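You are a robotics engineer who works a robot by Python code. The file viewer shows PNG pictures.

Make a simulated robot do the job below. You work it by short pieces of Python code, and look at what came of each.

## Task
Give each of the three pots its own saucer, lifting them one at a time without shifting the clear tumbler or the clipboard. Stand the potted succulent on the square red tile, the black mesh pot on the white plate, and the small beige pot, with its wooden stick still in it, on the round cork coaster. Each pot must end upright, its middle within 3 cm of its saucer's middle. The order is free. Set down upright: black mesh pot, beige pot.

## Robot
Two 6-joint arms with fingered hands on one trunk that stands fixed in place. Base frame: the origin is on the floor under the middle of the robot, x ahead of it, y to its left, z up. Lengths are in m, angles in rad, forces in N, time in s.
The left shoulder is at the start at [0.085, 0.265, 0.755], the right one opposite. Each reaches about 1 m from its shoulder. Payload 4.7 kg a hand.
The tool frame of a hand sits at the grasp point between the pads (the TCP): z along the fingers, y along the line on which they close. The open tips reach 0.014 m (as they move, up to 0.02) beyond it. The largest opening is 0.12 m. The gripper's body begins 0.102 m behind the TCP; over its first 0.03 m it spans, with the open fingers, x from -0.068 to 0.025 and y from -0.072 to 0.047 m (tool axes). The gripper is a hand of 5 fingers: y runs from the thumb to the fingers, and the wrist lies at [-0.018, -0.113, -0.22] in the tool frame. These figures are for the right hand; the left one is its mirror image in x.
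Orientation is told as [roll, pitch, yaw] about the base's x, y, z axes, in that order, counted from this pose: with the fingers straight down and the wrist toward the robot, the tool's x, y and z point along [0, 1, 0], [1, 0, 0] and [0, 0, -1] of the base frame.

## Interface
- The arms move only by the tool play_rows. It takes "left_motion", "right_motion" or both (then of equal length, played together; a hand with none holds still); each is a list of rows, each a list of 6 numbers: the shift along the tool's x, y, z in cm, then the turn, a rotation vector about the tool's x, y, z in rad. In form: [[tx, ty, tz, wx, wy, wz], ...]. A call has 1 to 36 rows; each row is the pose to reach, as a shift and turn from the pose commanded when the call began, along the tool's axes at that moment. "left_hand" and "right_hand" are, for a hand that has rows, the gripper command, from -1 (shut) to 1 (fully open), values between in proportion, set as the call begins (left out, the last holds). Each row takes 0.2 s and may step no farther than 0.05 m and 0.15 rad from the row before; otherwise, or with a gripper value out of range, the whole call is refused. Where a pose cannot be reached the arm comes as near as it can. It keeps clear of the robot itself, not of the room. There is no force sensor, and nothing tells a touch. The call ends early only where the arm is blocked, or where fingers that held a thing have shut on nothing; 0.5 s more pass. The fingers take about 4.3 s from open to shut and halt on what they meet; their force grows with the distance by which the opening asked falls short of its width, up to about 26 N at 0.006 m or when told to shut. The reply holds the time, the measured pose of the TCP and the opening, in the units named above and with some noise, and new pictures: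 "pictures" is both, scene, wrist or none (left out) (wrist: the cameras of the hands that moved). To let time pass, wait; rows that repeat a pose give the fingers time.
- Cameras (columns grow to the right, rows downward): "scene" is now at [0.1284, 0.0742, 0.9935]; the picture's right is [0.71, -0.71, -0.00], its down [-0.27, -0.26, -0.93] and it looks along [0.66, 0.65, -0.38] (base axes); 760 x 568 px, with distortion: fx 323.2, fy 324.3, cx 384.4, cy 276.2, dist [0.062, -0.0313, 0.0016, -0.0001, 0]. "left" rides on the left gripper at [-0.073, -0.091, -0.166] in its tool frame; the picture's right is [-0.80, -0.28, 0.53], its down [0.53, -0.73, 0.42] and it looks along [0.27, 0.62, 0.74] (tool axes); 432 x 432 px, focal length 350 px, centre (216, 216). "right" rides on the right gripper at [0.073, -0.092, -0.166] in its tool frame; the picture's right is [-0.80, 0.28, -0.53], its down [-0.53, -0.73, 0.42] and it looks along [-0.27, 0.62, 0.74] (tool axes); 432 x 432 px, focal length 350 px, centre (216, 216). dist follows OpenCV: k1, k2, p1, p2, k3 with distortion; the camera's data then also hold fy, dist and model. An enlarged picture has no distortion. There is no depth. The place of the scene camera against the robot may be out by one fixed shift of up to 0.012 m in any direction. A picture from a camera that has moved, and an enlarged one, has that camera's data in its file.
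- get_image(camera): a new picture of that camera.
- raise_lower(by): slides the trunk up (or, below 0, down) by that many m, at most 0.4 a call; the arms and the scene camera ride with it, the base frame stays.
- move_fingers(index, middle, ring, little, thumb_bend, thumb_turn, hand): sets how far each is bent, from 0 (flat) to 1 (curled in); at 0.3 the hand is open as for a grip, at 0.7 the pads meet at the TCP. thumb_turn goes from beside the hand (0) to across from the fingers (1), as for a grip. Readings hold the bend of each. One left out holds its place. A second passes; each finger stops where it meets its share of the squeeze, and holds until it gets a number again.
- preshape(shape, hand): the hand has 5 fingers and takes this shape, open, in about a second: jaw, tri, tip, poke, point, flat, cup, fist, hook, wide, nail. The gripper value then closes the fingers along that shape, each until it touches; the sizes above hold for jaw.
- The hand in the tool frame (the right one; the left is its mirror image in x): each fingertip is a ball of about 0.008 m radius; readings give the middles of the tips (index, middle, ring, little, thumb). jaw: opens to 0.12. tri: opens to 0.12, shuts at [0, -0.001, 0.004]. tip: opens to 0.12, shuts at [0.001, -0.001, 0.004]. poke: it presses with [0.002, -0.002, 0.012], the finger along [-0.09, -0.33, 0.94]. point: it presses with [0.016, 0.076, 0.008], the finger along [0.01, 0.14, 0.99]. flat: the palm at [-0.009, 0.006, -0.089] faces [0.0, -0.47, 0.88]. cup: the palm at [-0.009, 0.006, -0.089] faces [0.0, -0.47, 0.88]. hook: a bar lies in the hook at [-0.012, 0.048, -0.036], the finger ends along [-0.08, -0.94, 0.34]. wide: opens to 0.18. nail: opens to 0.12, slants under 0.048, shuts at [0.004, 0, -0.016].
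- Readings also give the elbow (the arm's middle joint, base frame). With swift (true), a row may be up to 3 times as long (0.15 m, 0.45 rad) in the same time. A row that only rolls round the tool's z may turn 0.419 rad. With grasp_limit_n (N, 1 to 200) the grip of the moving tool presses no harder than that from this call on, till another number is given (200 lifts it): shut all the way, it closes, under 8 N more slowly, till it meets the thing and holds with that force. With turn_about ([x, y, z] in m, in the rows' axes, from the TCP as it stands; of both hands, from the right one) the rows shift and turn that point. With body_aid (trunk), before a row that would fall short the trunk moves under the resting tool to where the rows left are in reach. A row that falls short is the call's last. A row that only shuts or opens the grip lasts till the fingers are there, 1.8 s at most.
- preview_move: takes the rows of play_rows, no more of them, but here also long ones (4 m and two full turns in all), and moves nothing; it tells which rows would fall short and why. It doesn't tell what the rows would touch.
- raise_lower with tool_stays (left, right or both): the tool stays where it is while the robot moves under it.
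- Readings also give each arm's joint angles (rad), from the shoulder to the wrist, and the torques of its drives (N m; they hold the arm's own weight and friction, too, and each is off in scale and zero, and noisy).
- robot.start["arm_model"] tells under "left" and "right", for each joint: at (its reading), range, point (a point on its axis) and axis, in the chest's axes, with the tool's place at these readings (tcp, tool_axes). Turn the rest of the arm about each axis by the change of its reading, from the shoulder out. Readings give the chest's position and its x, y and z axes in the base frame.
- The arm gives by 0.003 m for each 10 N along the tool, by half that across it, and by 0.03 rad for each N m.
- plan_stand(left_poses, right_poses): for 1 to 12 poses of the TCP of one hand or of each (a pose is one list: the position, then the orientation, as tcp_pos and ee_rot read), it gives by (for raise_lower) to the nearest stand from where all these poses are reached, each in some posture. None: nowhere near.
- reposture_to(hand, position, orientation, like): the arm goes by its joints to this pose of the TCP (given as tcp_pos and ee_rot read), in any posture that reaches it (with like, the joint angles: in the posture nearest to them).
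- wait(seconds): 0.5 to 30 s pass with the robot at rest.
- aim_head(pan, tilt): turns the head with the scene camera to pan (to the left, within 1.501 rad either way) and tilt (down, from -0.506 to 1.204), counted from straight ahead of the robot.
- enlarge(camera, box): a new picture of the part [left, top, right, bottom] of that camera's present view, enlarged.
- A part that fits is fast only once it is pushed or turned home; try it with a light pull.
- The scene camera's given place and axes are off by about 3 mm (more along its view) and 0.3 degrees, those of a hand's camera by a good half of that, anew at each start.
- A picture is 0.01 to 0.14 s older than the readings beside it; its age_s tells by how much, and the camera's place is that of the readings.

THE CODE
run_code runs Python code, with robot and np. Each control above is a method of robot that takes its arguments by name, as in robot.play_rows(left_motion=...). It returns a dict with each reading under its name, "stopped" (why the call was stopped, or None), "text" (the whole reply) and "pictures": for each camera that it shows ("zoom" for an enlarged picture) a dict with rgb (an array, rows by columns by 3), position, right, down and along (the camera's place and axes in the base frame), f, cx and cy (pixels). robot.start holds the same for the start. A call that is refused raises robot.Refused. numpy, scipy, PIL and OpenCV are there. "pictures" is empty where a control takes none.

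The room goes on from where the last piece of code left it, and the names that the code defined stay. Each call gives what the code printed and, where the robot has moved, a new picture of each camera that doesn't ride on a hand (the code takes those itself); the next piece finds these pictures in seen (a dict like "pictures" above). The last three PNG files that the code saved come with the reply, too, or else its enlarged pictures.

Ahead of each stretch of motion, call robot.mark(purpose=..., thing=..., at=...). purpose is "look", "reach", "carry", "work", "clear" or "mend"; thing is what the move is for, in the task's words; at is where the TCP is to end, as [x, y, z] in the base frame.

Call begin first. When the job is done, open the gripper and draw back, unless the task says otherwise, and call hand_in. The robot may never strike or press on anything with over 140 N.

Request:
begin()

```text
The code runs in /workdir/runs/start0.
time: 0.0
left_tcp_pos: [0.7092, 0.1008, 0.453]
left_ee_rot: [-0.003, 0.003, 0.001]
left_finger_gap: 0.1196
left_shape: jaw
left_bend: [0.3, 0.3, 0.3, 0.3, 0.3, 0.97]
left_fingertips: [[-0.0065, 0.0686, 0.004], [0.0127, 0.068, 0.0048], [0.0337, 0.0685, -0.0007], [0.0515, 0.0666, -0.0222], [0.0006, -0.0685, 0.0027]]
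left_joint angles: [0.726, -0.124, 0.0, 1.765, -0.192, -1.813, 0.161]
left_joint torques: [17.64, 0.54, -0.05, 8.13, -0.3, 1.57, 0.1]
left_elbow: [0.368, 0.178, 0.4432]
right_tcp_pos: [0.6959, 0.1384, 0.9321]
right_ee_rot: [0.0, 0.001, -0.001]
right_finger_gap: 0.1194
right_shape: jaw
right_bend: [0.3, 0.3, 0.3, 0.3, 0.3, 0.97]
right_fingertips: [[0.0069, 0.0675, 0.0034], [-0.0126, 0.0676, 0.0043], [-0.0334, 0.0692, 0.0003], [-0.0511, 0.0666, -0.0224], [0.0007, -0.0694, 0.0022]]
right_joint angles: [1.981, -0.075, 0.0, 0.782, 0.141, -2.019, 0.611]
right_joint torques: [17.94, 10.66, -0.2, 4.35, -0.62, 1.5, 0.02]
right_elbow: [0.4431, -0.0527, 0.9126]
trunk travel left (down, up): [-0.226, 0.714]
chest position: [0.0029, 0.0006, 0.7492]
chest axes: [[1.0, 0.0, -0.0048], [0.0, 1.0, -0.0009], [0.0048, 0.0009, 1.0]]
head pan, tilt: [0.784, 0.38]
at 0 s; pictures: scene
```

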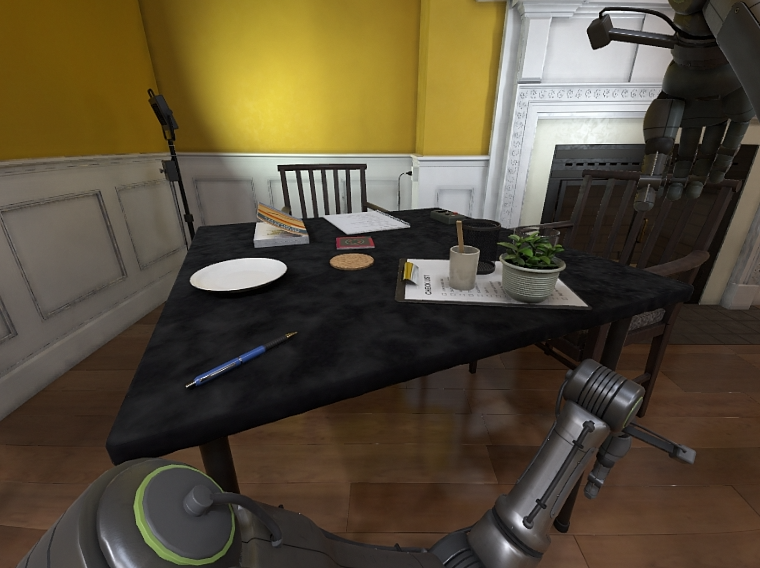

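```python
import json
s=robot.start
print(s.keys())
print(s['arm_model'])
p=s['pictures']['scene']
print({k:v for k,v in p.items() if k!='rgb'})
from PIL import Image
r=robot.enlarge(camera='scene',box=[390,190,610,330])
Image.fromarray(r['pictures']['zoom']['rgb']).save('z1.png')
print({k:v for k,v in r['pictures']['zoom'].items() if k!='rgb'}, r['pictures']['zoom']['rgb'].shape)
Z1=r['pictures']['zoom']
r=robot.enlarge(camera='scene',box=[180,180,420,320])
Z2=r['pictures']['zoom']
Image.fromarray(r['pictures']['zoom']['rgb']).save('z2.png')
```

```text
dict_keys(['stopped', 'text', 'time', 'left_tcp_pos', 'left_ee_rot', 'left_finger_gap', 'left_shape', 'left_bend', 'left_fingertips', 'left_joint angles', 'left_joint torques', 'left_elbow', 'right_tcp_pos', 'right_ee_rot', 'right_finger_gap', 'right_shape', 'right_bend', 'right_fingertips', 'right_joint angles', 'right_joint torques', 'right_elbow', 'trunk travel left (down, up)', 'chest position', 'chest axes', 'head pan, tilt', 'pictures', 'arm_model'])
{'left': {'at': [0.72606, -0.12427, 0.0, 1.76366, -0.19181, -1.81305, 0.16127], 'range': [[-1.15192, 2.96706], [-0.40143, 2.56563], [0.0, 0.0], [0.03491, 2.51327], [-2.86234, 2.86234], [-2.00713, 2.00713], [-3.00197, 3.00197]], 'point': [[0.0664, 0.1906, 0.0008], [0.0812, 0.2645, 0.0063], [0.1591, 0.24, -0.0923], [0.3652, 0.1765, -0.3018], [0.4532, 0.1529, -0.2416], [0.5894, 0.1182, -0.0701], [0.6229, 0.1182, -0.1137]], 'axis': [[0.0014, -0.9551, -0.2963], [0.7448, -0.1967, 0.6377], [0.0, 0.0, 0.0], [-0.2734, -0.9616, 0.0226], [-0.6143, 0.1564, -0.7734], [-0.1273, -0.987, -0.0985], [-0.6087, -0.0007, 0.7934]], 'slides': [False, False, False, False, False, False, False], 'tcp': [0.7048, 0.1005, -0.2894], 'tool_axes': [[-0.0002, 1.0, 0.0007], [1.0, 0.0002, 0.0087], [0.0087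, 0.0007, -1.0]]}, 'right': {'at': [1.98077, -0.07505, 0.0, 0.78156, 0.14137, -2.0197, 0.61139], 'range': [[-1.15192, 2.96706], [-0.40143, 2.56563], [0.0, 0.0], [0.03491, 2.51327], [-2.86234, 2.86234], [-2.00713, 2.00713], [-3.00197, 3.00197]], 'point': [[0.0664, -0.1919, 0.0005], [0.0867, -0.2583, 0.0304], [0.1959, -0.1994, 0.0625], [0.4375, -0.0534, 0.1657], [0.4997, 0.0047, 0.2341], [0.5709, 0.1192, 0.4101], [0.6044, 0.1193, 0.3665]], 'axis': [[-0.0014, -0.9556, 0.2947], [0.4028, -0.2703, -0.8745], [0.0, 0.0, 0.0], [0.334, -0.8461, 0.4154], [0.3211, 0.5164, 0.7938], [0.4555, -0.8191, 0.3486], [0.6087, 0.0008, -0.7934]], 'slides': [False, False, False, False, False, False, False], 'tcp': [0.6862, 0.1373, 0.1908], 'tool_axes': [[0.0, 1.0, 0.001], [1.0, 0.0, 0.0086], [0.0086, 0.001, -1.0]]}}
{'position': array([0.1284, 0.0742, 0.9935]), 'right': array([ 0.7058, -0.7084, -0.0028]), 'down': array([-0.2681, -0.2635, -0.9267]), 'along': array([ 0.6557,  0.6548, -0.3759]), 'f': 323.2, 'cx': 384.4, 'cy': 276.2, 'fy': 324.3, 'dist': array([ 0.062 , -0.0313,  0.0016, -0.0001,  0.    ]), 'model': 'radial', 'age_s': 0.108}
{'position': array([0.1284, 0.0742, 0.9935]), 'right': array([ 0.7058, -0.7084, -0.0028]), 'down': array([-0.2681, -0.2635, -0.9267]), 'along': array([ 0.6557,  0.6548, -0.3759]), 'f': 1141.3, 'cx': -19.8, 'cy': 340.9, 'age_s': 0.108} (568, 760, 3)
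at 0 s; pictures: z1.png, z2.png
```

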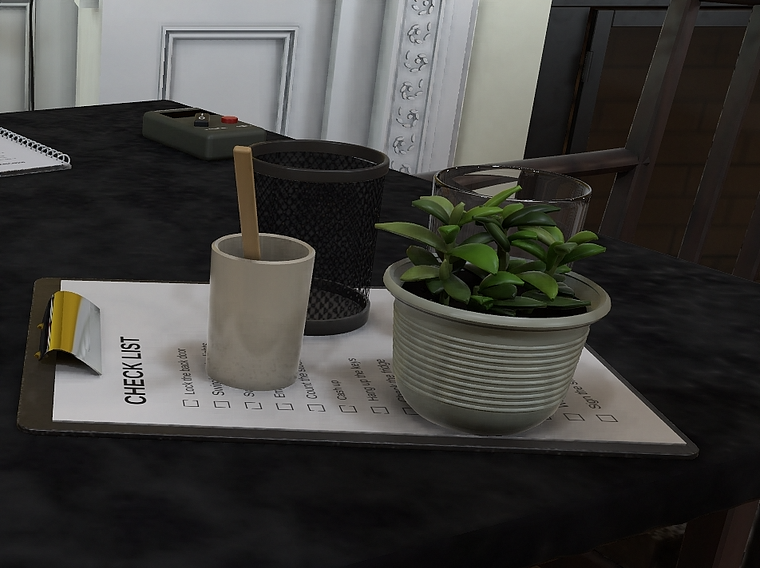

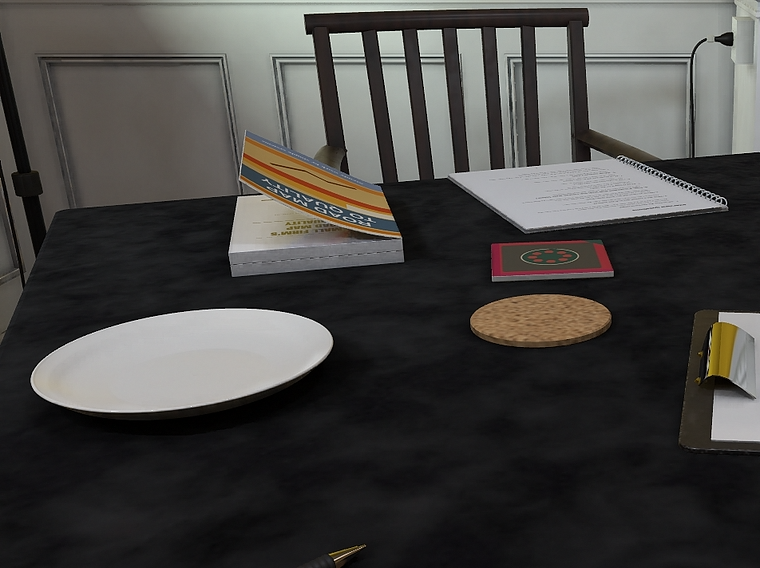

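```python
import cv2, pickle
from scipy.spatial.transform import Rotation as Rot
def ray(P,u,v):
    if 'dist' in P and P.get('dist') is not None:
        K=np.array([[P['f'],0,P['cx']],[0,P.get('fy',P['f']),P['cy']],[0,0,1]])
        x,y=cv2.undistortPoints(np.array([[[u,v]]],float),K,np.array(P['dist'],float))[0,0]
    else:
        x=(u-P['cx'])/P['f']; y=(v-P['cy'])/P.get('fy',P['f'])
    d=np.array(P['along'])+x*np.array(P['right'])+y*np.array(P['down'])
    return np.array(P['position']),d/np.linalg.norm(d)
def onz(P,u,v,z):
    o,d=ray(P,u,v); return o+d*(z-o[2])/d[2]
def proj(P,X):
    X=np.atleast_2d(X)-np.array(P['position'])
    c=np.stack([X@P['right'],X@P['down'],X@P['along']],1)
    if 'dist' in P and P.get('dist') is not None:
        K=np.array([[P['f'],0,P['cx']],[0,P.get('fy',P['f']),P['cy']],[0,0,1]])
        return cv2.projectPoints(c,np.zeros(3),np.zeros(3),K,np.array(P['dist'],float))[0][:,0]
    return np.stack([P['cx']+P['f']*c[:,0]/c[:,2],P['cy']+P.get('fy',P['f'])*c[:,1]/c[:,2]],1)
def tri(obs):
    A=np.zeros((3,3));b=np.zeros(3);R=[]
    for P,u,v in obs:
        o,d=ray(P,u,v);M=np.eye(3)-np.outer(d,d);A+=M;b+=M@o;R.append((o,M))
    X=np.linalg.solve(A,b)
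    return X,[float(np.linalg.norm(M@(X-o))) for o,M in R]
def zoom(box,name=None,cam='scene'):
    z=robot.enlarge(camera=cam,box=box)['pictures']['zoom']
    if name: Image.fromarray(z['rgb']).save(name)
    return z
np.set_printoptions(precision=4,suppress=True)
S0=s['pictures']['scene']
for z in (0.70,0.74,0.78):
    print(z,[onz(S0,u,v,z)[:2] for u,v in [(108,441),(692,286),(199,227),(438,208)]])
    print('  ',[onz(S0,u,v,z)[:2] for u,v in [(528,295),(462,286),(479,268),(239,278),(352,262),(355,243)]])
A1=zoom([435,205,525,300],'a1.png');A2=zoom([485,210,600,315],'a2.png');A3=zoom([315,225,395,280],'a3.png')
```

```text
0.7 [array([0.107 , 0.4683]), array([1.0721, 0.069 ]), array([0.4994, 1.4367]), array([1.4641, 1.0301])]
   [array([0.7773, 0.2984]), array([0.721 , 0.4207]), array([0.8496, 0.4523]), array([0.3916, 0.8234]), array([0.6511, 0.7201]), array([0.7753, 0.854 ])]
0.74 [array([0.1099, 0.4146]), array([0.9435, 0.0697]), array([0.4488, 1.2511]), array([1.2821, 0.8998])]
   [array([0.6888, 0.2678]), array([0.6403, 0.3735]), array([0.7513, 0.4008]), array([0.3557, 0.7213]), array([0.5799, 0.632 ]), array([0.6872, 0.7477])]
0.78 [array([0.1128, 0.3608]), array([0.8149, 0.0704]), array([0.3983, 1.0654]), array([1.1   , 0.7696])]
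   [array([0.6004, 0.2373]), array([0.5595, 0.3262]), array([0.653 , 0.3493]), array([0.3199, 0.6192]), array([0.5086, 0.544 ]), array([0.599 , 0.6415])]
at 0 s; pictures: a1.png, a2.png, a3.png
```

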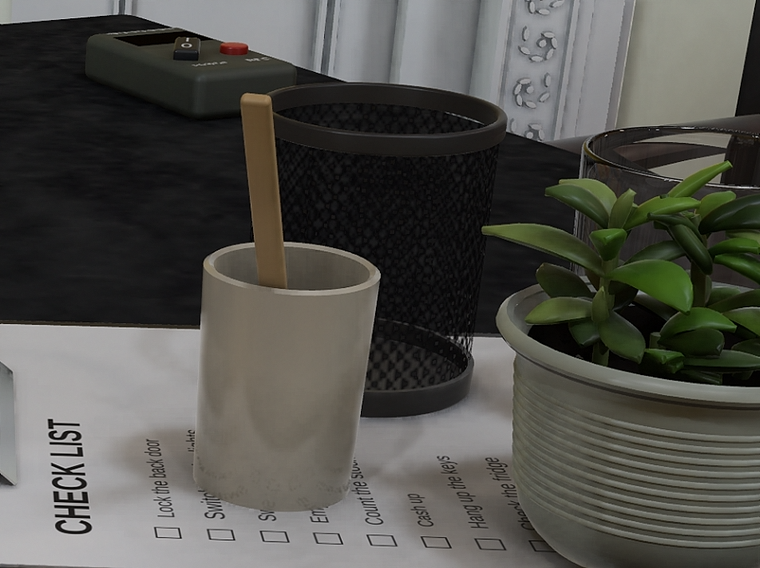

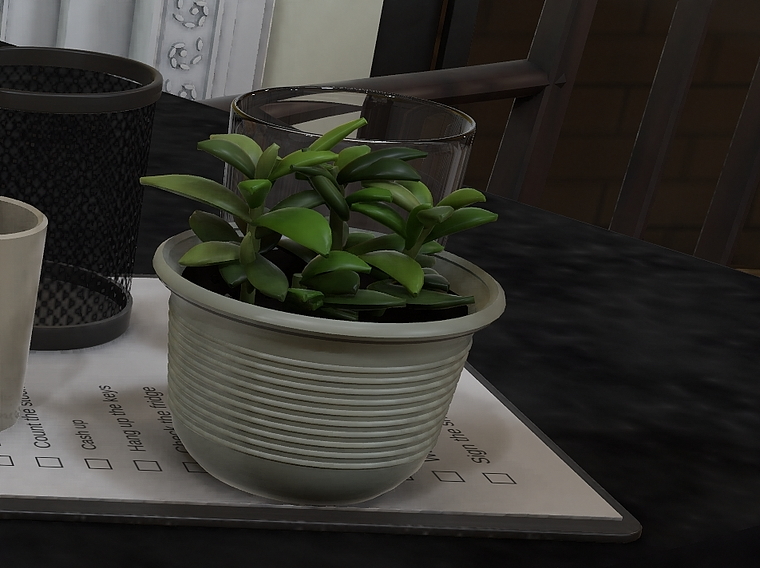

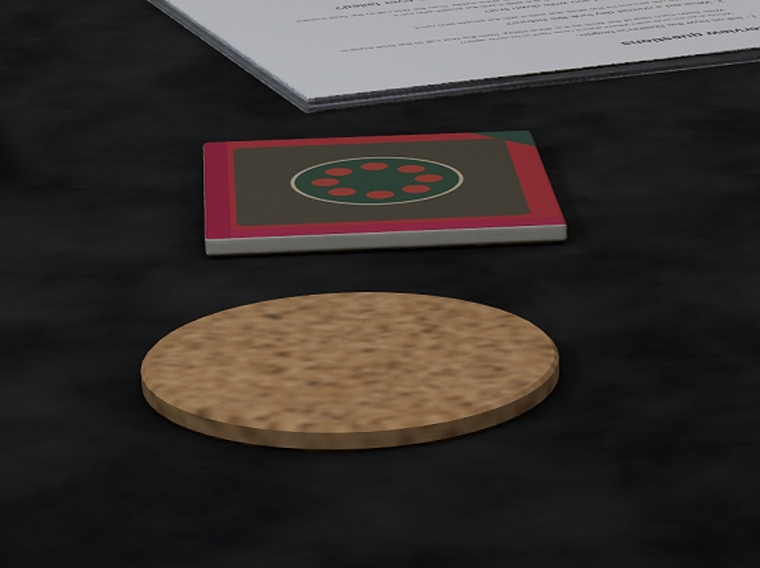

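```python
R0=robot.get_image(camera='right')['pictures']['right'];L0=robot.get_image(camera='left')['pictures']['left']
Image.fromarray(R0['rgb']).resize((864,864),Image.LANCZOS).save('r.png');Image.fromarray(L0['rgb']).resize((864,864),Image.LANCZOS).save('l.png')
for P in (R0,L0): print({k:v for k,v in P.items() if k!='rgb'})
A4=zoom([600,230,720,320],'a4.png')
```

```text
{'position': array([0.6042, 0.2133, 1.099 ]), 'right': array([ 0.2801, -0.8031,  0.5259]), 'down': array([-0.7326, -0.5328, -0.4235]), 'along': array([ 0.6204, -0.2667, -0.7375]), 'f': 349.5, 'cx': 216.0, 'cy': 216.0, 'age_s': 0.096}
{'position': array([0.6174, 0.0275, 0.6187]), 'right': array([-0.2802, -0.8038, -0.5247]), 'down': array([-0.7337,  0.5318, -0.4228]), 'along': array([ 0.6189,  0.2664, -0.7389]), 'f': 349.5, 'cx': 216.0, 'cy': 216.0, 'age_s': 0.104}
at 0 s; pictures: r.png, l.png, a4.png
```

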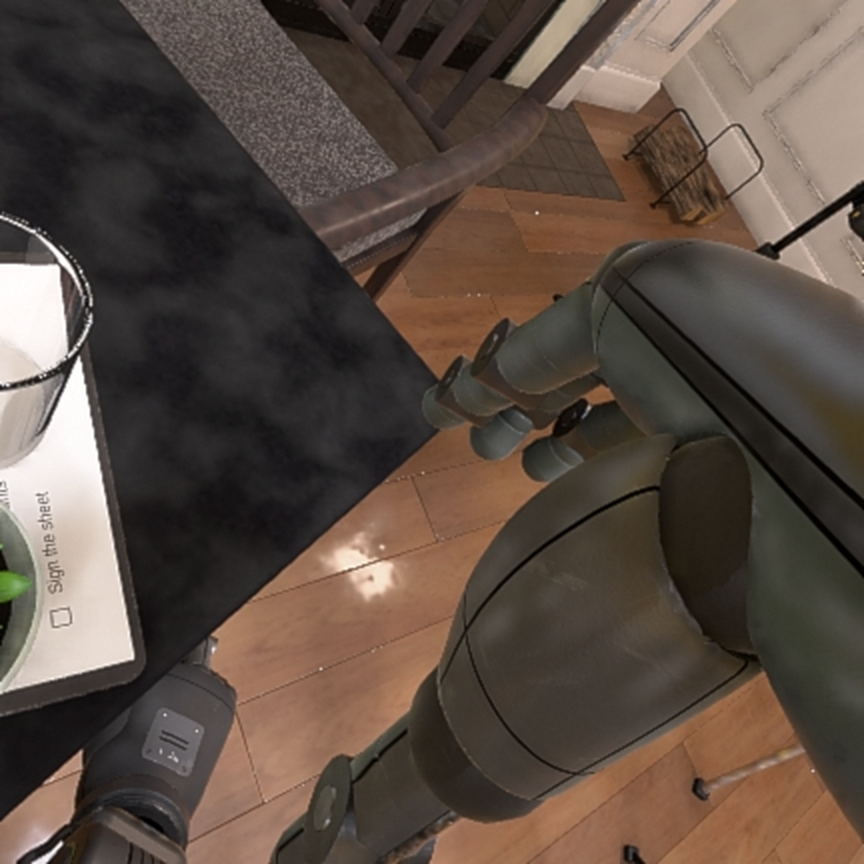

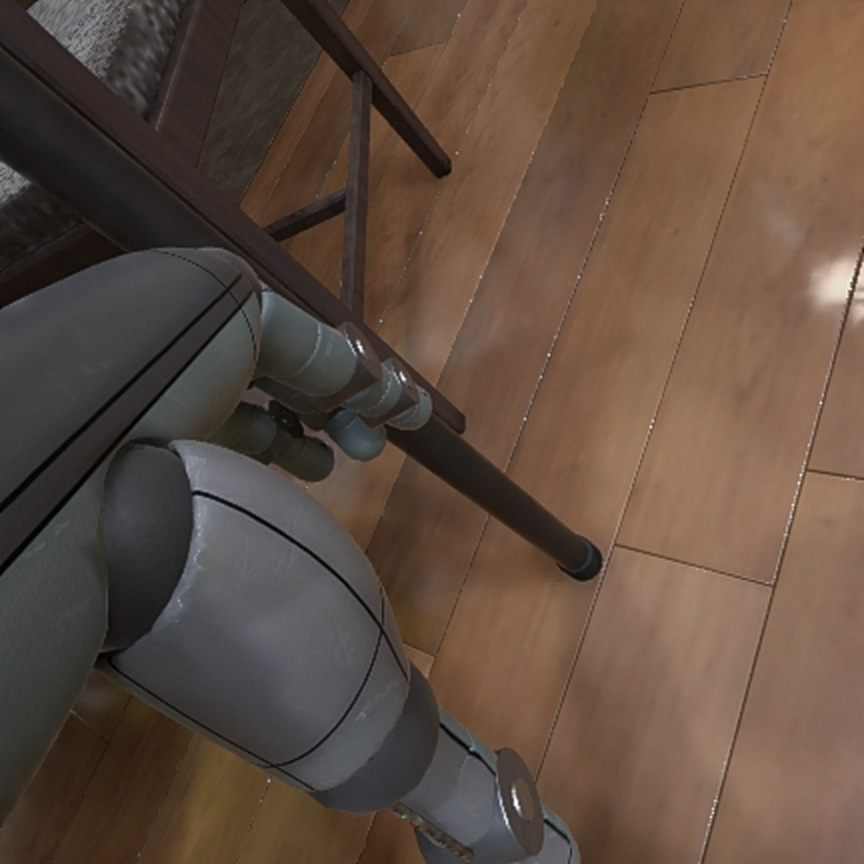

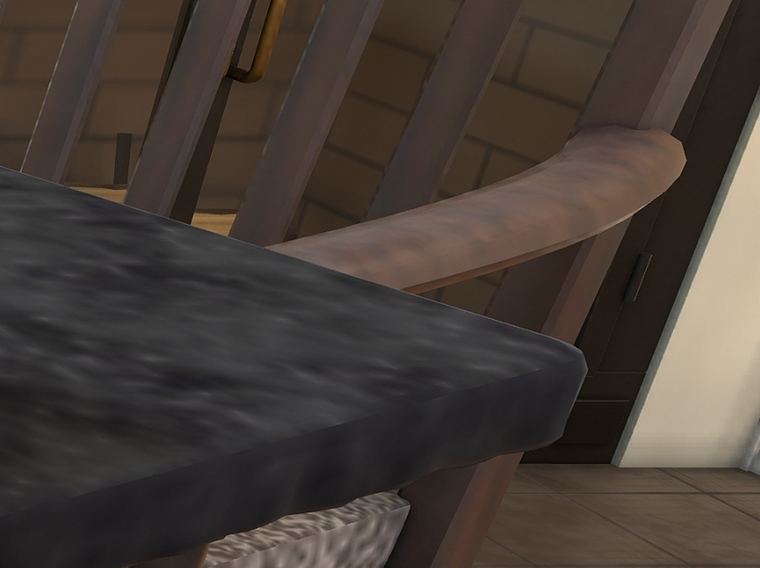

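```python
RZ=zoom([0,260,100,360],'rz.png','right')
print(RZ['rgb'].shape)
print(tri([(R0,133/2,659/2),(A2,622,518)]))
print(tri([(R0,61/2,617/2),(A2,500,478)]))
print(tri([(R0,444/2,415/2),(A4,583,355)]))
RZ2=zoom([0,90,150,240],'rz2.png','right')
```

```text
(432, 432, 3)
(array([0.6884, 0.1792, 0.7507]), [0.003773098825175145, 0.0037730988251752106])
(array([0.691 , 0.2147, 0.7514]), [0.004439623274124213, 0.004439623274124226])
(array([0.9278, 0.0735, 0.7414]), [0.006283912974506297, 0.006283912974506226])
at 0 s; pictures: rz.png, rz2.png
```

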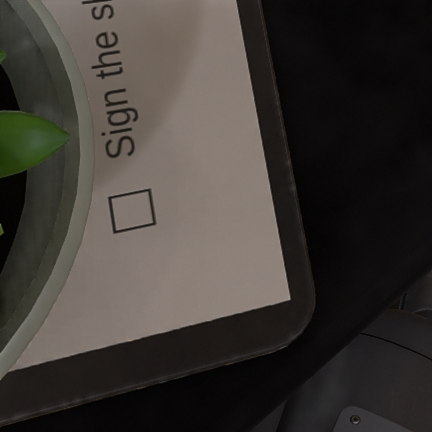

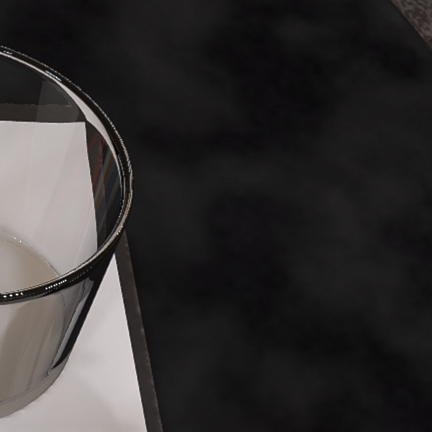

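```python
from scipy.optimize import least_squares
def circ(c,r,n=360):
    t=np.linspace(0,2*np.pi,n);return np.stack([c[0]+r*np.cos(t),c[1]+r*np.sin(t),np.full(n,c[2])],1)
def fitc(P,pts,z):
    X=np.array([onz(P,u,v,z) for u,v in pts])[:,:2]
    c0=X.mean(0)
    def f(p):
        q=proj(P,circ([p[0],p[1],z],p[2],2000))
        return [np.min(np.linalg.norm(q-np.array(a),axis=1)) for a in pts]
    r=least_squares(lambda p:np.linalg.norm(X-p[:2],axis=1)-p[2],[*c0,0.04])
    return r.x,np.abs(r.fun).max()
print('beige bottom',fitc(A1,[(192,472),(205,492),(240,506),(280,511),(320,507),(346,494)],0.751))
for z in (0.81,0.815,0.82): print('beige top',z,fitc(A1,[(203,263),(380,276),(292,242),(292,295),(240,246),(340,293),(240,287),(345,252)],z))
print('mesh bottom',fitc(A1,[(362,417),(400,417),(440,410),(465,397),(472,385)],0.751))
for z in (0.83,0.84,0.85): print('mesh top',z,fitc(A1,[(506,120),(380,83),(300,87),(450,93),(380,137),(450,136),(300,124),(262,103)],z))
for z in (0.80,0.81,0.82): print('succ top',z,fitc(A2,[(153,260),(505,300),(350,335),(250,320),(440,333),(190,232),(450,255),(185,293)],z))
for z in (0.83,0.84,0.85): print('tumb top',z,fitc(A2,[(230,103),(476,128),(330,86),(400,95),(270,89),(450,108),(400,143),(300,134)],z), fitc(RZ2,[(0,46),(60,74),(110,128),(133,185),(115,250),(60,292),(0,303)],z))
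print('coaster',fitc(A3,[(141,370),(559,355),(360,292),(350,433),(230,307),(480,305),(230,422),(480,413)],0.753))
print('tile',[onz(A3,u,v,0.753) for u,v in [(203,142),(531,131),(567,225),(205,239),(377,181)]])
print('plate',fitc(Z2,[(31,380),(333,342),(230,308),(130,414),(130,322),(250,396),(60,404),(300,317)],0.765))
print('paper',[onz(Z1,u,v,0.751) for u,v in [(61,280),(53,420),(687,444)]])
AM=s['arm_model']['left']
def fk(q,side='left',full=False):
    M=s['arm_model'][side]
    R=np.eye(3);t=np.zeros(3);pts=[]
    for i in range(7):
        a=np.array(M['axis'][i]);p=np.array(M['point'][i])
        pts.append(R@p+t)
        if np.linalg.norm(a)<.5: continue
        Ri=Rot.from_rotvec(a/np.linalg.norm(a)*(q[i]-M['at'][i])).as_matrix()
        t=t+R@(p-Ri@p);R=R@Ri
    T=R@np.array(M['tcp'])+t;A=R@np.array(M['tool_axes']).T
    return (T,A,np.array(pts)) if full else (T,A)
R_0=np.array([[0,1,0],[1,0,0],[0,0,-1]],float).T
def rpy2R(e): return Rot.from_euler('xyz',e).as_matrix()@R_0
def R2rpy(R): return Rot.from_matrix(R@R_0.T).as_euler('xyz')
CA=np.array(s['chest axes']).T;CP=np.array(s['chest position'])
idx=[0,1,3,4,5,6]
lo=np.array(AM['range'])[idx,0];hi=np.array(AM['range'])[idx,1]
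def ik(p,R,h,q0=None):
    q0=np.array(AM['at']) if q0 is None else np.array(q0)
    cp=CP+[0,0,h]
    pc=CA.T@(np.array(p)-cp);Rc=CA.T@R
    def f(x):
        q=np.zeros(7);q[idx]=x;T,A=fk(q)
        return np.r_[T-pc,0.3*Rot.from_matrix(A@Rc.T).as_rotvec()]
    r=least_squares(f,np.clip(q0[idx],lo+1e-4,hi-1e-4),bounds=(lo,hi))
    q=np.zeros(7);q[idx]=r.x
    pts=fk(q,full=True)[2]@CA.T+cp
    return q,np.linalg.norm(r.fun),pts
print(ik(s['left_tcp_pos'],rpy2R(s['left_ee_rot']),0))
```

```text
beige bottom (array([0.6202, 0.3639, 0.0236]), np.float64(0.00026666813169736944))
beige top 0.81 (array([0.6474, 0.3792, 0.0272]), np.float64(0.0015171637481724322))
beige top 0.815 (array([0.6333, 0.3709, 0.0265]), np.float64(0.0014758241356629953))
beige top 0.82 (array([0.6191, 0.3625, 0.0257]), np.float64(0.0014344845229381682))
mesh bottom (array([0.7203, 0.3966, 0.0428]), np.float64(0.0002913346044203652))
mesh top 0.83 (array([0.7854, 0.4283, 0.0442]), np.float64(0.0022148583339213143))
mesh top 0.84 (array([0.7452, 0.4066, 0.0415]), np.float64(0.0020793929919823637))
mesh top 0.85 (array([0.705 , 0.385 , 0.0388]), np.float64(0.0019439276499273184))
succ top 0.8 (array([0.6995, 0.2761, 0.0542]), np.float64(0.00202749107734667))
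succ top 0.81 (array([0.67  , 0.2657, 0.0514]), np.float64(0.0019227111805811062))
succ top 0.82 (array([0.6405, 0.2553, 0.0486]), np.float64(0.0018179312835055333))
tumb top 0.83 (array([0.7998, 0.3126, 0.0423]), np.float64(0.002118556808867536)) (array([0.7598, 0.3129, 0.0434]), np.float64(0.0009983990856172811))
tumb top 0.84 (array([0.7588, 0.298 , 0.0397]), np.float64(0.001988981468315748)) (array([0.754 , 0.3092, 0.0418]), np.float64(0.0009612838760732351))
tumb top 0.85 (array([0.7177, 0.2834, 0.0371]), np.float64(0.0018594061273063886)) (array([0.7482, 0.3055, 0.0402]), np.float64(0.0009241686663339632))
coaster (array([0.5639, 0.6124, 0.0497]), np.float64(0.0011086795860382817))
tile [array([0.6573, 0.7919, 0.753 ]), array([0.7333, 0.7318, 0.753 ]), array([0.6743, 0.6541, 0.753 ]), array([0.5983, 0.7136, 0.753 ]), array([0.6663, 0.7234, 0.753 ])]
plate (array([0.3484, 0.6845, 0.0851]), np.float64(0.0026258004147651087))
paper [array([0.6629, 0.5335, 0.751 ]), array([0.5041, 0.3999, 0.751 ]), array([0.6901, 0.1753, 0.751 ])]
(array([ 0.7288, -0.1189,  0.    ,  1.7468, -0.1827, -1.8059,  0.1692]), np.float64(3.2510894239729854e-15), array([[0.0693, 0.1912, 0.7495],
       [0.0842, 0.2651, 0.7549],
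       [0.162 , 0.2411, 0.6562],
       [0.3681, 0.1788, 0.4462],
       [0.4571, 0.1549, 0.5047],
       [0.5964, 0.1192, 0.6736],
       [0.6294, 0.1191, 0.6296]]))
at 0 s; pictures: none, as the robot has not moved
```

```python
def Y(d): return rpy2R([0,0,np.radians(d)])
poses=[('beige',[0.62,0.363,0.805],60),('beige up',[0.62,0.363,0.92],60),('coaster',[0.564,0.612,0.805],60),('mesh',[0.72,0.395,0.825],30),('mesh up',[0.72,0.395,0.93],30),('plate',[0.348,0.685,0.825],60),('succ',[0.66,0.265,0.795],85),('succ up',[0.66,0.265,0.92],85),('tile',[0.666,0.723,0.795],70)]
for h in (0.3,0.4,0.45,0.5):
    print(h)
    q=None
    for n,p,y in poses:
        q,e,pts=ik(p,Y(y),h,q)
        print('  ',n,q[idx].round(2),round(e,4),'elbow',pts[3].round(3))
for p,y in [([0.62,0.05,0.453],0),([0.6,0.06,0.52],15),([0.58,0.07,0.52],25),([0.55,0.08,0.52],30)]:
    q,e,pts=ik(p,Y(y),0);print(p,y,q[idx].round(2),round(e,4),pts[3].round(3),pts[5].round(3))
```

```text
0.3
   beige [ 0.56  0.12  2.03 -0.65 -2.01  0.7 ] 0.0776 elbow [0.331 0.294 0.706]
   beige up [ 0.71  0.01  2.09 -0.98 -2.01  0.44] 0.1288 elbow [0.374 0.232 0.742]
   coaster [ 0.38  1.07  1.93  0.54 -1.94  1.22] 0.0 elbow [0.22  0.631 0.877]
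   mesh [ 0.76  0.51  1.76  0.16 -1.97  0.61] 0.0 elbow [0.396 0.432 0.813]
   mesh up [ 0.9   0.62  1.72  0.31 -2.01  0.63] 0.0299 elbow [0.426 0.458 0.882]
   plate [-0.44  1.92  2.21  0.91 -1.3   1.94] 0.0739 elbow [0.098 0.672 1.183]
   succ [-0.52  2.57  2.29  1.13 -0.45  2.79] 0.3013 elbow [0.221 0.514 1.361]
   succ up [-0.28  2.57  2.26  1.59 -0.56  2.39] 0.2796 elbow [0.169 0.505 1.39 ]
   tile [-1.01  2.57  1.49  1.63 -0.29  1.81] 0.094 elbow [0.299 0.542 1.269]
0.4
   beige [ 0.47  0.18  1.94 -0.46 -2.01  0.84] 0.0229 elbow [0.302 0.324 0.791]
   beige up [ 0.57  0.11  2.04 -0.69 -2.01  0.67] 0.085 elbow [0.336 0.287 0.809]
   coaster [ 0.26  0.91  1.87  0.36 -1.8   1.17] 0.0 elbow [0.195 0.599 0.908]
   mesh [ 0.61  0.43  1.71  0.08 -1.77  0.6 ] 0.0 elbow [0.352 0.414 0.856]
   mesh up [ 0.77  0.51  1.76  0.17 -1.97  0.62] 0.0 elbow [0.398 0.433 0.916]
   plate [-0.77  1.92  2.17  0.6  -1.    2.17] 0.0203 elbow [0.092 0.674 1.275]
   succ [-0.68  2.57  2.27  0.87 -0.38  3.  ] 0.331 elbow [0.253 0.522 1.434]
   succ up [-0.47  2.57  2.29  1.24 -0.46  2.7 ] 0.2956 elbow [0.211 0.512 1.468]
   tile [-1.15  2.57  1.53  0.95 -0.17  2.52] 0.1334 elbow [0.312 0.552 1.337]
0.45
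   beige [ 0.44  0.17  1.89 -0.43 -1.98  0.89] 0.0 elbow [0.288 0.324 0.832]
   beige up [ 0.52  0.15  2.   -0.56 -2.01  0.76] 0.0593 elbow [0.319 0.309 0.85 ]
   coaster [ 0.21  0.83  1.82  0.27 -1.71  1.15] 0.0 elbow [0.184 0.578 0.928]
   mesh [ 0.55  0.39  1.66  0.04 -1.66  0.6 ] 0.0 elbow [0.332 0.403 0.884]
   mesh up [ 0.69  0.47  1.74  0.12 -1.88  0.61] 0.0 elbow [0.376 0.425 0.935]
   plate [-0.63  1.61  2.14  0.56 -1.11  1.88] 0.0 elbow [0.018 0.691 1.223]
   succ [ 0.6  -0.07  1.53 -0.77 -2.01  1.3 ] 0.0191 elbow [0.334 0.208 0.862]
   succ up [ 0.65 -0.15  1.74 -1.02 -2.01  1.07] 0.0769 elbow [0.342 0.174 0.876]
   tile [ 0.52  0.81  1.17  0.18 -1.46  1.05] 0.0 elbow [0.293 0.556 0.97 ]
0.5
   beige [ 0.38  0.14  1.81 -0.44 -1.85  0.94] 0.0 elbow [0.263 0.315 0.868]
   beige up [ 0.48  0.18  1.95 -0.48 -2.01  0.83] 0.0315 elbow [0.306 0.322 0.893]
   coaster [ 0.18  0.76  1.74  0.19 -1.61  1.12] 0.0 elbow [0.174 0.557 0.952]
   mesh [ 0.5   0.35  1.59 -0.   -1.54  0.6 ] 0.0 elbow [0.314 0.392 0.916]
   mesh up [ 0.62  0.43  1.71  0.08 -1.78  0.6 ] 0.0 elbow [0.354 0.415 0.959]
   plate [-0.5   1.33  2.08  0.47 -1.22  1.65] 0.0 elbow [-0.02   0.677  1.161]
   succ [ 0.58 -0.06  1.45 -0.72 -1.98  1.38] 0.0 elbow [0.329 0.214 0.907]
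   succ up [ 0.63 -0.11  1.66 -0.91 -2.01  1.17] 0.0556 elbow [0.338 0.19  0.918]
   tile [ 0.5   0.76  1.08  0.14 -1.35  1.06] 0.0 elbow [0.293 0.541 1.003]
[0.62, 0.05, 0.453] 0 [ 0.59 -0.4   1.98 -0.48 -1.86 -0.02] 0.001 [0.289 0.077 0.429] [0.507 0.069 0.674]
[0.6, 0.06, 0.52] 15 [ 0.71 -0.4   2.03 -0.67 -2.01  0.12] 0.0192 [0.321 0.069 0.457] [0.497 0.061 0.733]
[0.58, 0.07, 0.52] 25 [ 0.69 -0.4   2.05 -0.76 -2.01  0.2 ] 0.0398 [0.315 0.071 0.451] [0.492 0.067 0.727]
[0.55, 0.08, 0.52] 30 [ 0.64 -0.4   2.12 -0.8  -2.01  0.21] 0.0615 [0.302 0.074 0.44 ] [0.475 0.084 0.718]
at 0 s; pictures: none, as the robot has not moved
```

```python
qn=np.array([0.4,0.4,0,1.6,0,-1.6,0.8])
for h in (0.55,0.6,0.65,0.7):
    print(h)
    for n,p,y in poses:
        q,e,pts=ik(p,Y(y),h,qn)
        print('  ',n,q[idx].round(2),round(e,4),'elbow',pts[3].round(3))
nrm=np.array([0.376,0.927])
print([onz(S0,u,v,0.745)[:2]@nrm for u,v in [(112,447),(300,391),(500,334),(686,290)]],[onz(R0,u/2,v/2,0.72)[:2]@nrm for u,v in [(0,822),(200,643),(435,433)]])
for p,y in [([0.709,0.1,0.453],0),([0.66,0.045,0.453],0),([0.68,0.04,0.453],0),([0.66,0.055,0.43],10),([0.66,0.06,0.42],15)]:
    q,e,pts=ik(p,Y(y),0);c=np.array(p)+Y(y)@[0.068,0.086,0];print(p,y,q[idx].round(2),round(e,4),pts[3].round(3),pts[5].round(3),c[:2]@nrm)
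```

```text
0.55
   beige [ 0.33  0.12  1.72 -0.45 -1.72  0.98] 0.0 elbow [0.243 0.307 0.908]
   beige up [ 0.46  0.18  1.91 -0.43 -2.01  0.88] 0.0022 elbow [0.295 0.326 0.937]
   coaster [ 0.16  0.69  1.65  0.12 -1.5   1.1 ] 0.0 elbow [0.168 0.535 0.98 ]
   mesh [ 0.46  0.32  1.5  -0.04 -1.42  0.6 ] 0.0 elbow [0.3   0.381 0.953]
   mesh up [ 0.56  0.39  1.66  0.04 -1.67  0.6 ] 0.0 elbow [0.334 0.404 0.986]
   plate [-0.45  1.14  2.    0.37 -1.23  1.5 ] 0.0 elbow [-0.034  0.649  1.136]
   succ [ 0.55 -0.07  1.35 -0.7  -1.87  1.46] 0.0 elbow [0.317 0.213 0.949]
   succ up [ 0.61 -0.08  1.58 -0.82 -2.01  1.26] 0.0319 elbow [0.335 0.203 0.964]
   tile [ 0.51  0.71  0.95  0.09 -1.23  1.08] 0.0 elbow [0.299 0.525 1.04 ]
0.6
   beige [ 0.3   0.1   1.61 -0.47 -1.59  1.04] 0.0 elbow [0.23  0.3   0.952]
   beige up [ 0.39  0.15  1.84 -0.44 -1.89  0.92] 0.0 elbow [0.27  0.317 0.972]
   coaster [ 0.15  0.62  1.54  0.06 -1.38  1.1 ] 0.0 elbow [0.165 0.513 1.012]
   mesh [ 0.44  0.29  1.4  -0.07 -1.29  0.61] 0.0 elbow [0.29  0.371 0.994]
   mesh up [ 0.51  0.35  1.6   0.   -1.56  0.6 ] 0.0 elbow [0.316 0.393 1.018]
   plate [-0.41  0.99  1.9   0.28 -1.19  1.4 ] 0.0 elbow [-0.04   0.619  1.13 ]
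   succ [ 0.53 -0.07  1.22 -0.68 -1.76  1.55] 0.0 elbow [0.311 0.214 0.995]
   succ up [ 0.6  -0.06  1.49 -0.74 -2.01  1.34] 0.0058 elbow [0.334 0.212 1.011]
   tile [ 0.53  0.66  0.78  0.04 -1.08  1.09] 0.0 elbow [0.312 0.507 1.084]
0.65
   beige [ 0.28  0.09  1.48 -0.48 -1.46  1.1 ] 0.0 elbow [0.222 0.295 0.999]
   beige up [ 0.34  0.12  1.75 -0.45 -1.76  0.97] 0.0 elbow [0.249 0.309 1.011]
   coaster [ 0.15  0.57  1.42 -0.   -1.26  1.1 ] 0.0 elbow [0.166 0.493 1.048]
   mesh [ 0.43  0.26  1.27 -0.1  -1.15  0.63] 0.0 elbow [0.285 0.361 1.039]
   mesh up [ 0.47  0.32  1.51 -0.03 -1.43  0.6 ] 0.0 elbow [0.301 0.382 1.054]
   plate [-0.37  0.87  1.78  0.2  -1.12  1.32] 0.0 elbow [-0.039  0.588  1.136]
   succ [ 0.54 -0.07  1.07 -0.67 -1.63  1.65] 0.0 elbow [0.312 0.215 1.046]
   succ up [ 0.57 -0.07  1.4  -0.71 -1.92  1.42] 0.0 elbow [0.322 0.213 1.053]
   tile [ 0.61  0.62  0.49 -0.02 -0.87  1.11] 0.0 elbow [0.342 0.485 1.143]
0.7
   beige [ 0.28  0.08  1.33 -0.5  -1.32  1.18] 0.0 elbow [0.221 0.292 1.049]
   beige up [ 0.31  0.1   1.64 -0.46 -1.63  1.02] 0.0 elbow [0.233 0.302 1.054]
   coaster [ 0.17  0.52  1.26 -0.06 -1.12  1.11] 0.0 elbow [0.174 0.474 1.089]
   mesh [ 0.44  0.24  1.11 -0.13 -1.    0.66] 0.0 elbow [0.288 0.352 1.088]
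   mesh up [ 0.44  0.29  1.41 -0.06 -1.3   0.61] 0.0 elbow [0.29  0.372 1.095]
   plate [-0.33  0.76  1.65  0.13 -1.02  1.26] 0.0 elbow [-0.032  0.559  1.152]
   succ [ 0.57 -0.06  0.86 -0.65 -1.5   1.76] 0.0 elbow [0.323 0.215 1.103]
   succ up [ 0.54 -0.07  1.29 -0.69 -1.81  1.5 ] 0.0 elbow [0.313 0.213 1.097]
   tile [ 0.7   0.58  0.17 -0.12 -0.62  1.19] 0.016 elbow [0.374 0.463 1.21 ]
[np.float64(0.41036815472541227), np.float64(0.41346460733310914), np.float64(0.4178852923001603), np.float64(0.4071528784935322)] [np.float64(0.4108420721075229), np.float64(0.4124937057293929), np.float64(0.41573815778784945)]
[0.709, 0.1, 0.453] 0 [ 0.73 -0.12  1.75 -0.19 -1.8   0.16] 0.0 [0.367 0.177 0.446] [0.596 0.118 0.673] 0.454656
[0.66, 0.045, 0.453] 0 [ 0.66 -0.33  1.85 -0.4  -1.82  0.08] 0.0 [0.321 0.1   0.439] [0.547 0.063 0.673] 0.385247
[0.68, 0.04, 0.453] 0 [ 0.7  -0.3   1.77 -0.37 -1.79  0.12] 0.0 [0.336 0.108 0.446] [0.567 0.058 0.673] 0.38813200000000003
[0.66, 0.055, 0.43] 10 [ 0.62 -0.37  1.82 -0.54 -1.76  0.19] 0.0 [0.303 0.089 0.432] [0.545 0.053 0.65 ] 0.40247182843365525
[0.66, 0.06, 0.42] 15 [ 0.6  -0.38  1.8  -0.6  -1.74  0.26] 0.0 [0.297 0.085 0.43 ] [0.546 0.048 0.64 ] 0.40991836447332297
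at 0 s; pictures: none, as the robot has not moved
```

```python
from scipy.interpolate import CubicSpline, PchipInterpolator
cmd={'p':np.array(s['left_tcp_pos']),'R':rpy2R([0,0,0])}
last=s
def mkrows(ps,Rs):
    return [[*(100*cmd['R'].T@(np.array(p)-cmd['p'])),*Rot.from_matrix(cmd['R'].T@R).as_rotvec()] for p,R in zip(ps,Rs)]
def show(r):
    print('t',r['time'],'stopped',r['stopped'],'pos',r['left_tcp_pos'],'rot',r['left_ee_rot'],'gap',r['left_finger_gap'],'bend',r['left_bend'],'\n q',r['left_joint angles'],'tau',r['left_joint torques'],'chest',r['chest position'])
def play(ps,Rs,**kw):
    global last
    rows=[[float(x) for x in r] for r in mkrows(ps,Rs)]
    r=robot.play_rows(left_motion=rows,**kw);last=r
    if r['stopped'] is None:
        cmd['p']=np.array(ps[-1],float);cmd['R']=Rs[-1]
    else:
        print(r['text']);cmd['p']=np.array(r['left_tcp_pos']);cmd['R']=rpy2R(r['left_ee_rot'])
    show(r);return r
def ease(t): return t*t*(3-2*t)
def line(p,R,n):
    rv=Rot.from_matrix(cmd['R'].T@R).as_rotvec()
    ts=[ease((i+1)/n) for i in range(n)]
    return [cmd['p']+(np.array(p)-cmd['p'])*t for t in ts],[cmd['R']@Rot.from_rotvec(rv*t).as_matrix() for t in ts]
robot.mark(purpose='reach',thing='small beige pot',at=[0.66,0.04,0.453])
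r=play(*line([0.66,0.04,0.453],Y(0),5),pictures='scene')
R1=robot.get_image(camera='right')['pictures']['right']
Image.fromarray(R1['rgb']).resize((864,864),Image.LANCZOS).save('r.png')
```

```text
t 1.8 stopped None pos [0.6868, 0.0735, 0.4527] rot [-0.003, 0.003, 0.001] gap 0.1196 bend [0.3, 0.3, 0.3, 0.3, 0.3, 0.97] 
 q [0.702, -0.218, 0.0, 1.806, -0.29, -1.827, 0.126] tau [16.41, -1.51, -0.37, 7.78, -0.36, 1.42, 0.06] chest [0.0029, 0.0005, 0.7492]
at 2 s; pictures: scene, r.png
```

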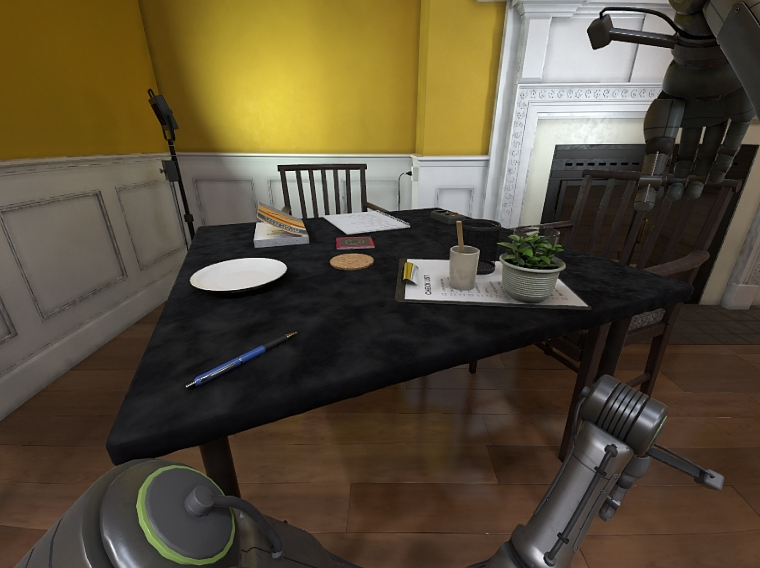

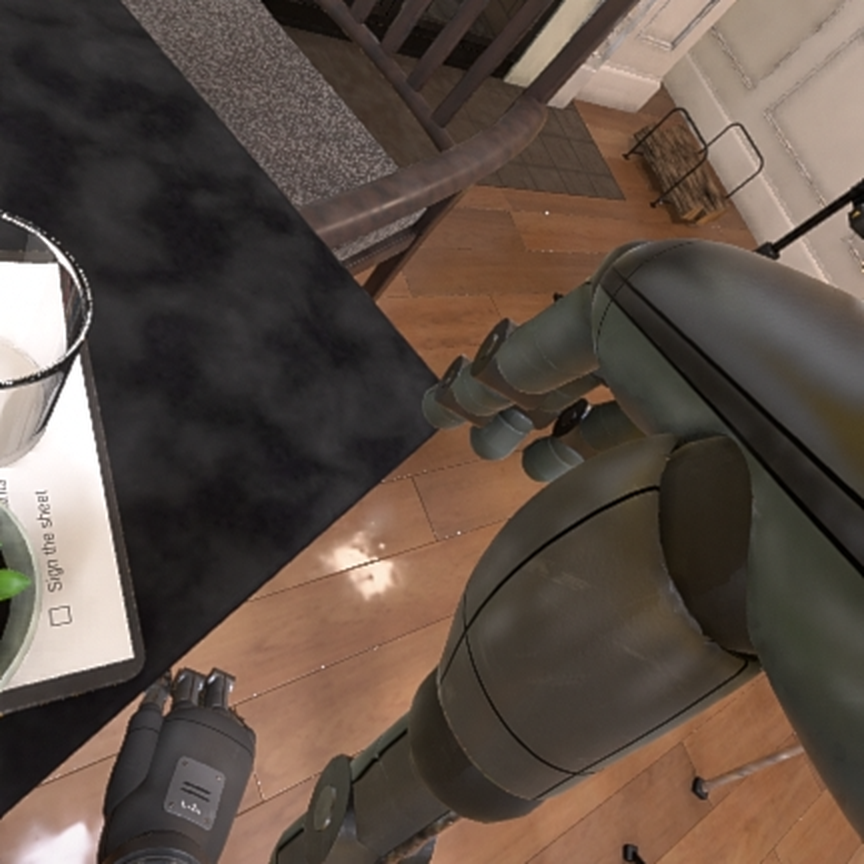

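```python
print(r['text'])
cmd['p']=np.array(r['left_tcp_pos'])
def prev(ps,Rs):
    rows=[[float(x) for x in r] for r in mkrows(ps,Rs)]
    return robot.preview_move(left_motion=rows)
for p,y in [([0.66,0.04,0.453],0),([0.6,0.08,0.453],0),([0.68,0.04,0.453],-20),([0.68,0.04,0.52],0),([0.72,0.02,0.55],0)]:
    print(p,y,prev(*line(p,Y(y),5))['text'])
```

```text
time: 1.8
left_tcp_pos: [0.6868, 0.0735, 0.4527]
left_ee_rot: [-0.003, 0.003, 0.001]
left_finger_gap: 0.1196
left_shape: jaw
left_bend: [0.3, 0.3, 0.3, 0.3, 0.3, 0.97]
left_fingertips: [[-0.0065, 0.0686, 0.004], [0.0127, 0.068, 0.0048], [0.0337, 0.0685, -0.0007], [0.0515, 0.0666, -0.0222], [0.0006, -0.0685, 0.0027]]
left_joint angles: [0.702, -0.218, 0.0, 1.806, -0.29, -1.827, 0.126]
left_joint torques: [16.41, -1.51, -0.37, 7.78, -0.36, 1.42, 0.06]
left_elbow: [0.348, 0.1402, 0.441]
left hand out of reach, approached as far as the arm can: row 3 (row 3: the arm would meet the robot's body; short by 0.016 m and 0.0 rad)
right_tcp_pos: [0.6949, 0.1387, 0.9331]
right_ee_rot: [-0.002, 0.001, -0.001]
right_finger_gap: 0.1194
right_shape: jaw
right_bend: [0.3, 0.3, 0.3, 0.3, 0.3, 0.97]
right_fingertips: [[0.0069, 0.0675, 0.0034], [-0.0126, 0.0676, 0.0043], [-0.0334, 0.0692, 0.0003], [-0.0511, 0.0666, -0.0224], [0.0007, -0.0694, 0.0022]]
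right_joint angles: [1.981, -0.075, 0.0, 0.782, 0.141, -2.021, 0.611]
right_joint torques: [17.68, 10.8, 0.04, 4.27, -0.62, 1.46, 0.04]
right_elbow: [0.4431, -0.0527, 0.9126]
left joints allow a turn about the tool's z of: [1.745, 0.0]
trunk travel left (down, up): [-0.226, 0.714]
chest position: [0.0029, 0.0005, 0.7492]
chest axes: [[1.0, 0.0, -0.0047], [0.0, 1.0, -0.0007], [0.0047, 0.0007, 1.0]]
head pan, tilt: [0.784, 0.38]
[0.66, 0.04, 0.453] 0 left hand would fall short: row 1, 2, 3, 4, 5 (row 1: the arm would meet the robot's body; short by 0.004 m and 0.0 rad; no clear posture reaches the last pose from here; it does with the tool turned by [-0.192, 0.192, 0.0] rad about the base axes; with body_aid the robot looks for a place from which the rows are in reach)
left fingertips at the last pose, as now bent (base frame): [[0.728, 0.033, 0.45], [0.728, 0.053, 0.449], [0.729, 0.073, 0.454], [0.727, 0.091, 0.476], [0.591, 0.04, 0.451]]
[0.6, 0.08, 0.453] 0 left hand would fall short: row 1, 2, 3, 4, 5 (row 1: the arm would meet the robot's body; short by 0.009 m and 0.0 rad; no clear posture reaches the last pose from here; it does with the tool turned by [-0.524, 0.0, 0.0] rad about the base axes; with body_aid the robot looks for a place from which the rows are in reach)
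left fingertips at the last pose, as now bent (base frame): [[0.668, 0.073, 0.45], [0.668, 0.093, 0.449], [0.669, 0.113, 0.454], [0.667, 0.131, 0.476], [0.531, 0.08, 0.451]]
[0.68, 0.04, 0.453] -20 every row is in reach
left fingertips at the last pose, as now bent (base frame): [[0.742, 0.01, 0.45], [0.749, 0.029, 0.449], [0.756, 0.048, 0.454], [0.761, 0.065, 0.476], [0.615, 0.064, 0.451]]
[0.68, 0.04, 0.52] 0 left hand would fall short: row 1, 2, 3, 4, 5 (row 1: the arm would meet the robot's body; short by 0.007 m and 0.0 rad; no clear posture reaches the last pose from here; it does with the tool turned by [-0.262, 0.0, 0.0] rad about the base axes; with body_aid the robot looks for a place from which the rows are in reach)
left fingertips at the last pose, as now bent (base frame): [[0.748, 0.033, 0.517], [0.748, 0.053, 0.516], [0.749, 0.073, 0.521], [0.747, 0.091, 0.543], [0.611, 0.04, 0.518]]
[0.72, 0.02, 0.55] 0 every row is in reach
left fingertips at the last pose, as now bent (base frame): [[0.788, 0.013, 0.547], [0.788, 0.033, 0.546], [0.789, 0.053, 0.551], [0.787, 0.071, 0.573], [0.651, 0.02, 0.548]]
at 2 s; pictures: scene
```

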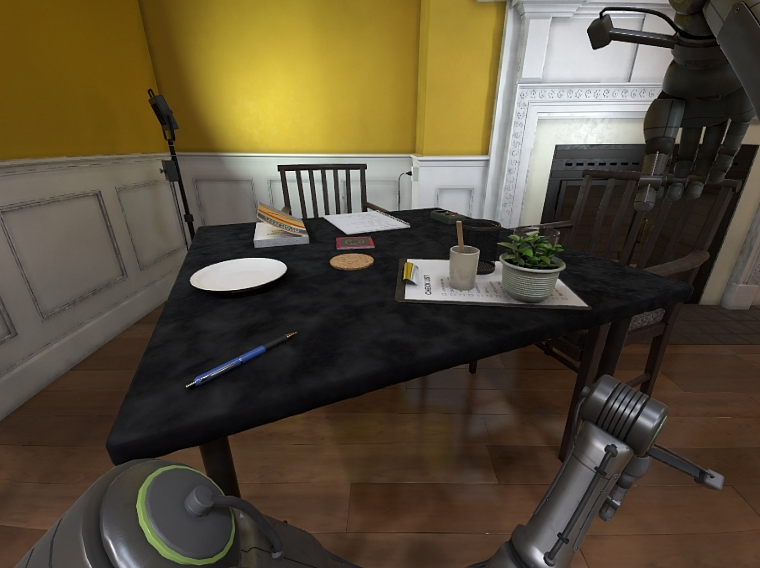

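```python
def play(ps,Rs,check=True,**kw):
    global last
    rows=[[float(x) for x in r] for r in mkrows(ps,Rs)]
    if check:
        t=robot.preview_move(left_motion=rows)['text']
        if 'every row is in reach' not in t: raise RuntimeError(t)
    r=robot.play_rows(left_motion=rows,**kw);last=r
    if r['stopped'] is None and 'out of reach' not in r['text']:
        cmd['p']=np.array(ps[-1],float);cmd['R']=Rs[-1]
    else:
        print(r['text']);cmd['p']=np.array(r['left_tcp_pos']);cmd['R']=rpy2R(r['left_ee_rot'])
        raise RuntimeError('short')
    show(r);return r
robot.mark(purpose='reach',thing='small beige pot',at=[0.695,0.04,0.47])
r=play(*line([0.695,0.04,0.47],Y(-14),4))
c=np.array(r['left_tcp_pos'])+rpy2R(r['left_ee_rot'])@[0.068,0.086,0]
print('corner',c[:2]@nrm)
if c[:2]@nrm<0.385:
    robot.mark(purpose='reach',thing='small beige pot',at=[0.695,0.04,0.82])
    r=robot.raise_lower(by=0.35);show(r);print(r['text'])
```

```text
t 3.0 stopped None pos [0.6964, 0.0404, 0.4702] rot [-0.002, 0.002, -0.247] gap 0.1196 bend [0.3, 0.3, 0.3, 0.3, 0.3, 0.97] 
 q [0.764, -0.195, 0.0, 1.754, -0.113, -1.827, 0.002] tau [16.98, -0.56, -0.21, 7.05, 0.02, 1.63, 0.14] chest [0.0029, 0.0005, 0.7492]
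corner 0.37853404727771545
t 8.0 stopped None pos [0.6957, 0.0397, 0.8209] rot [-0.004, 0.0, -0.246] gap 0.1196 bend [0.3, 0.3, 0.3, 0.3, 0.3, 0.97] 
 q [0.761, -0.199, 0.0, 1.761, -0.115, -1.829, 0.002] tau [17.53, -0.63, -0.23, 7.52, 0.04, 1.53, 0.13] chest [0.0059, 0.0005, 1.0986]
time: 8.0
left_tcp_pos: [0.6957, 0.0397, 0.8209]
left_ee_rot: [-0.004, 0.0, -0.246]
left_finger_gap: 0.1196
left_shape: jaw
left_bend: [0.3, 0.3, 0.3, 0.3, 0.3, 0.97]
left_fingertips: [[-0.0065, 0.0686, 0.004], [0.0127, 0.068, 0.0048], [0.0337, 0.0685, -0.0007], [0.0515, 0.0666, -0.0222], [0.0006, -0.0685, 0.0027]]
left_joint angles: [0.761, -0.199, 0.0, 1.761, -0.115, -1.829, 0.002]
left_joint torques: [17.53, -0.63, -0.23, 7.52, 0.04, 1.53, 0.13]
left_elbow: [0.3677, 0.1458, 0.8084]
right_tcp_pos: [0.6959, 0.1382, 1.2825]
right_ee_rot: [-0.002, 0.001, -0.001]
right_finger_gap: 0.1194
right_shape: jaw
right_bend: [0.3, 0.3, 0.3, 0.3, 0.3, 0.97]
right_fingertips: [[0.0069, 0.0675, 0.0034], [-0.0126, 0.0676, 0.0043], [-0.0334, 0.0692, 0.0003], [-0.0511, 0.0666, -0.0224], [0.0007, -0.0694, 0.0022]]
right_joint angles: [1.979, -0.075, 0.0, 0.789, 0.141, -2.026, 0.613]
right_joint torques: [17.68, 11.15, 0.02, 4.29, -0.68, 1.37, 0.06]
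right_elbow: [0.4406, -0.0547, 1.2615]
trunk travel left (down, up): [-0.576, 0.364]
chest position: [0.0059, 0.0005, 1.0986]
chest axes: [[1.0, 0.0, -0.0048], [0.0, 1.0, -0.0006], [0.0048, 0.0006, 1.0]]
head pan, tilt: [0.784, 0.38]
at 8 s; pictures: scene
```

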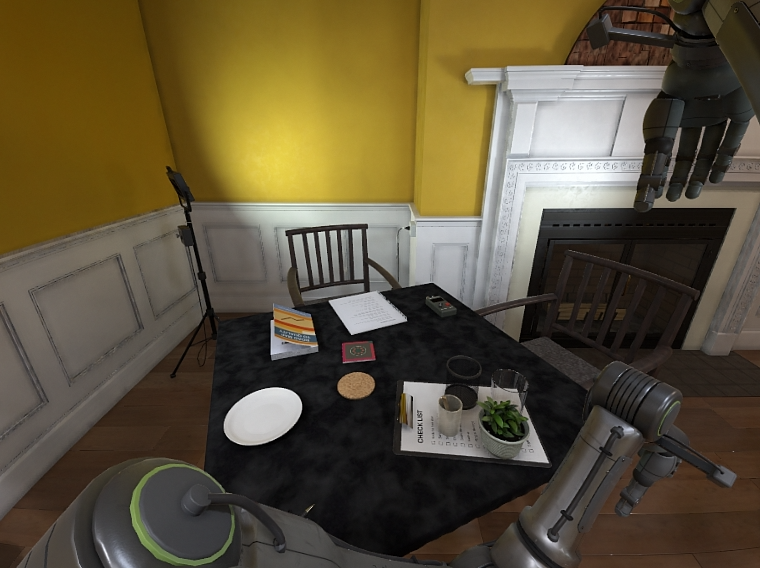

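```python
S1=seen['scene']
B1=zoom([415,345,560,470],'b1.png');B2=zoom([300,330,410,410],'b2.png');B3=zoom([205,375,320,460],'b3.png')
R2=robot.get_image(camera='right')['pictures']['right']
print(B1['position'],B1['rgb'].shape)
```

```text
[0.1301 0.0742 1.3433] (568, 760, 3)
at 8 s; pictures: b1.png, b2.png, b3.png
```

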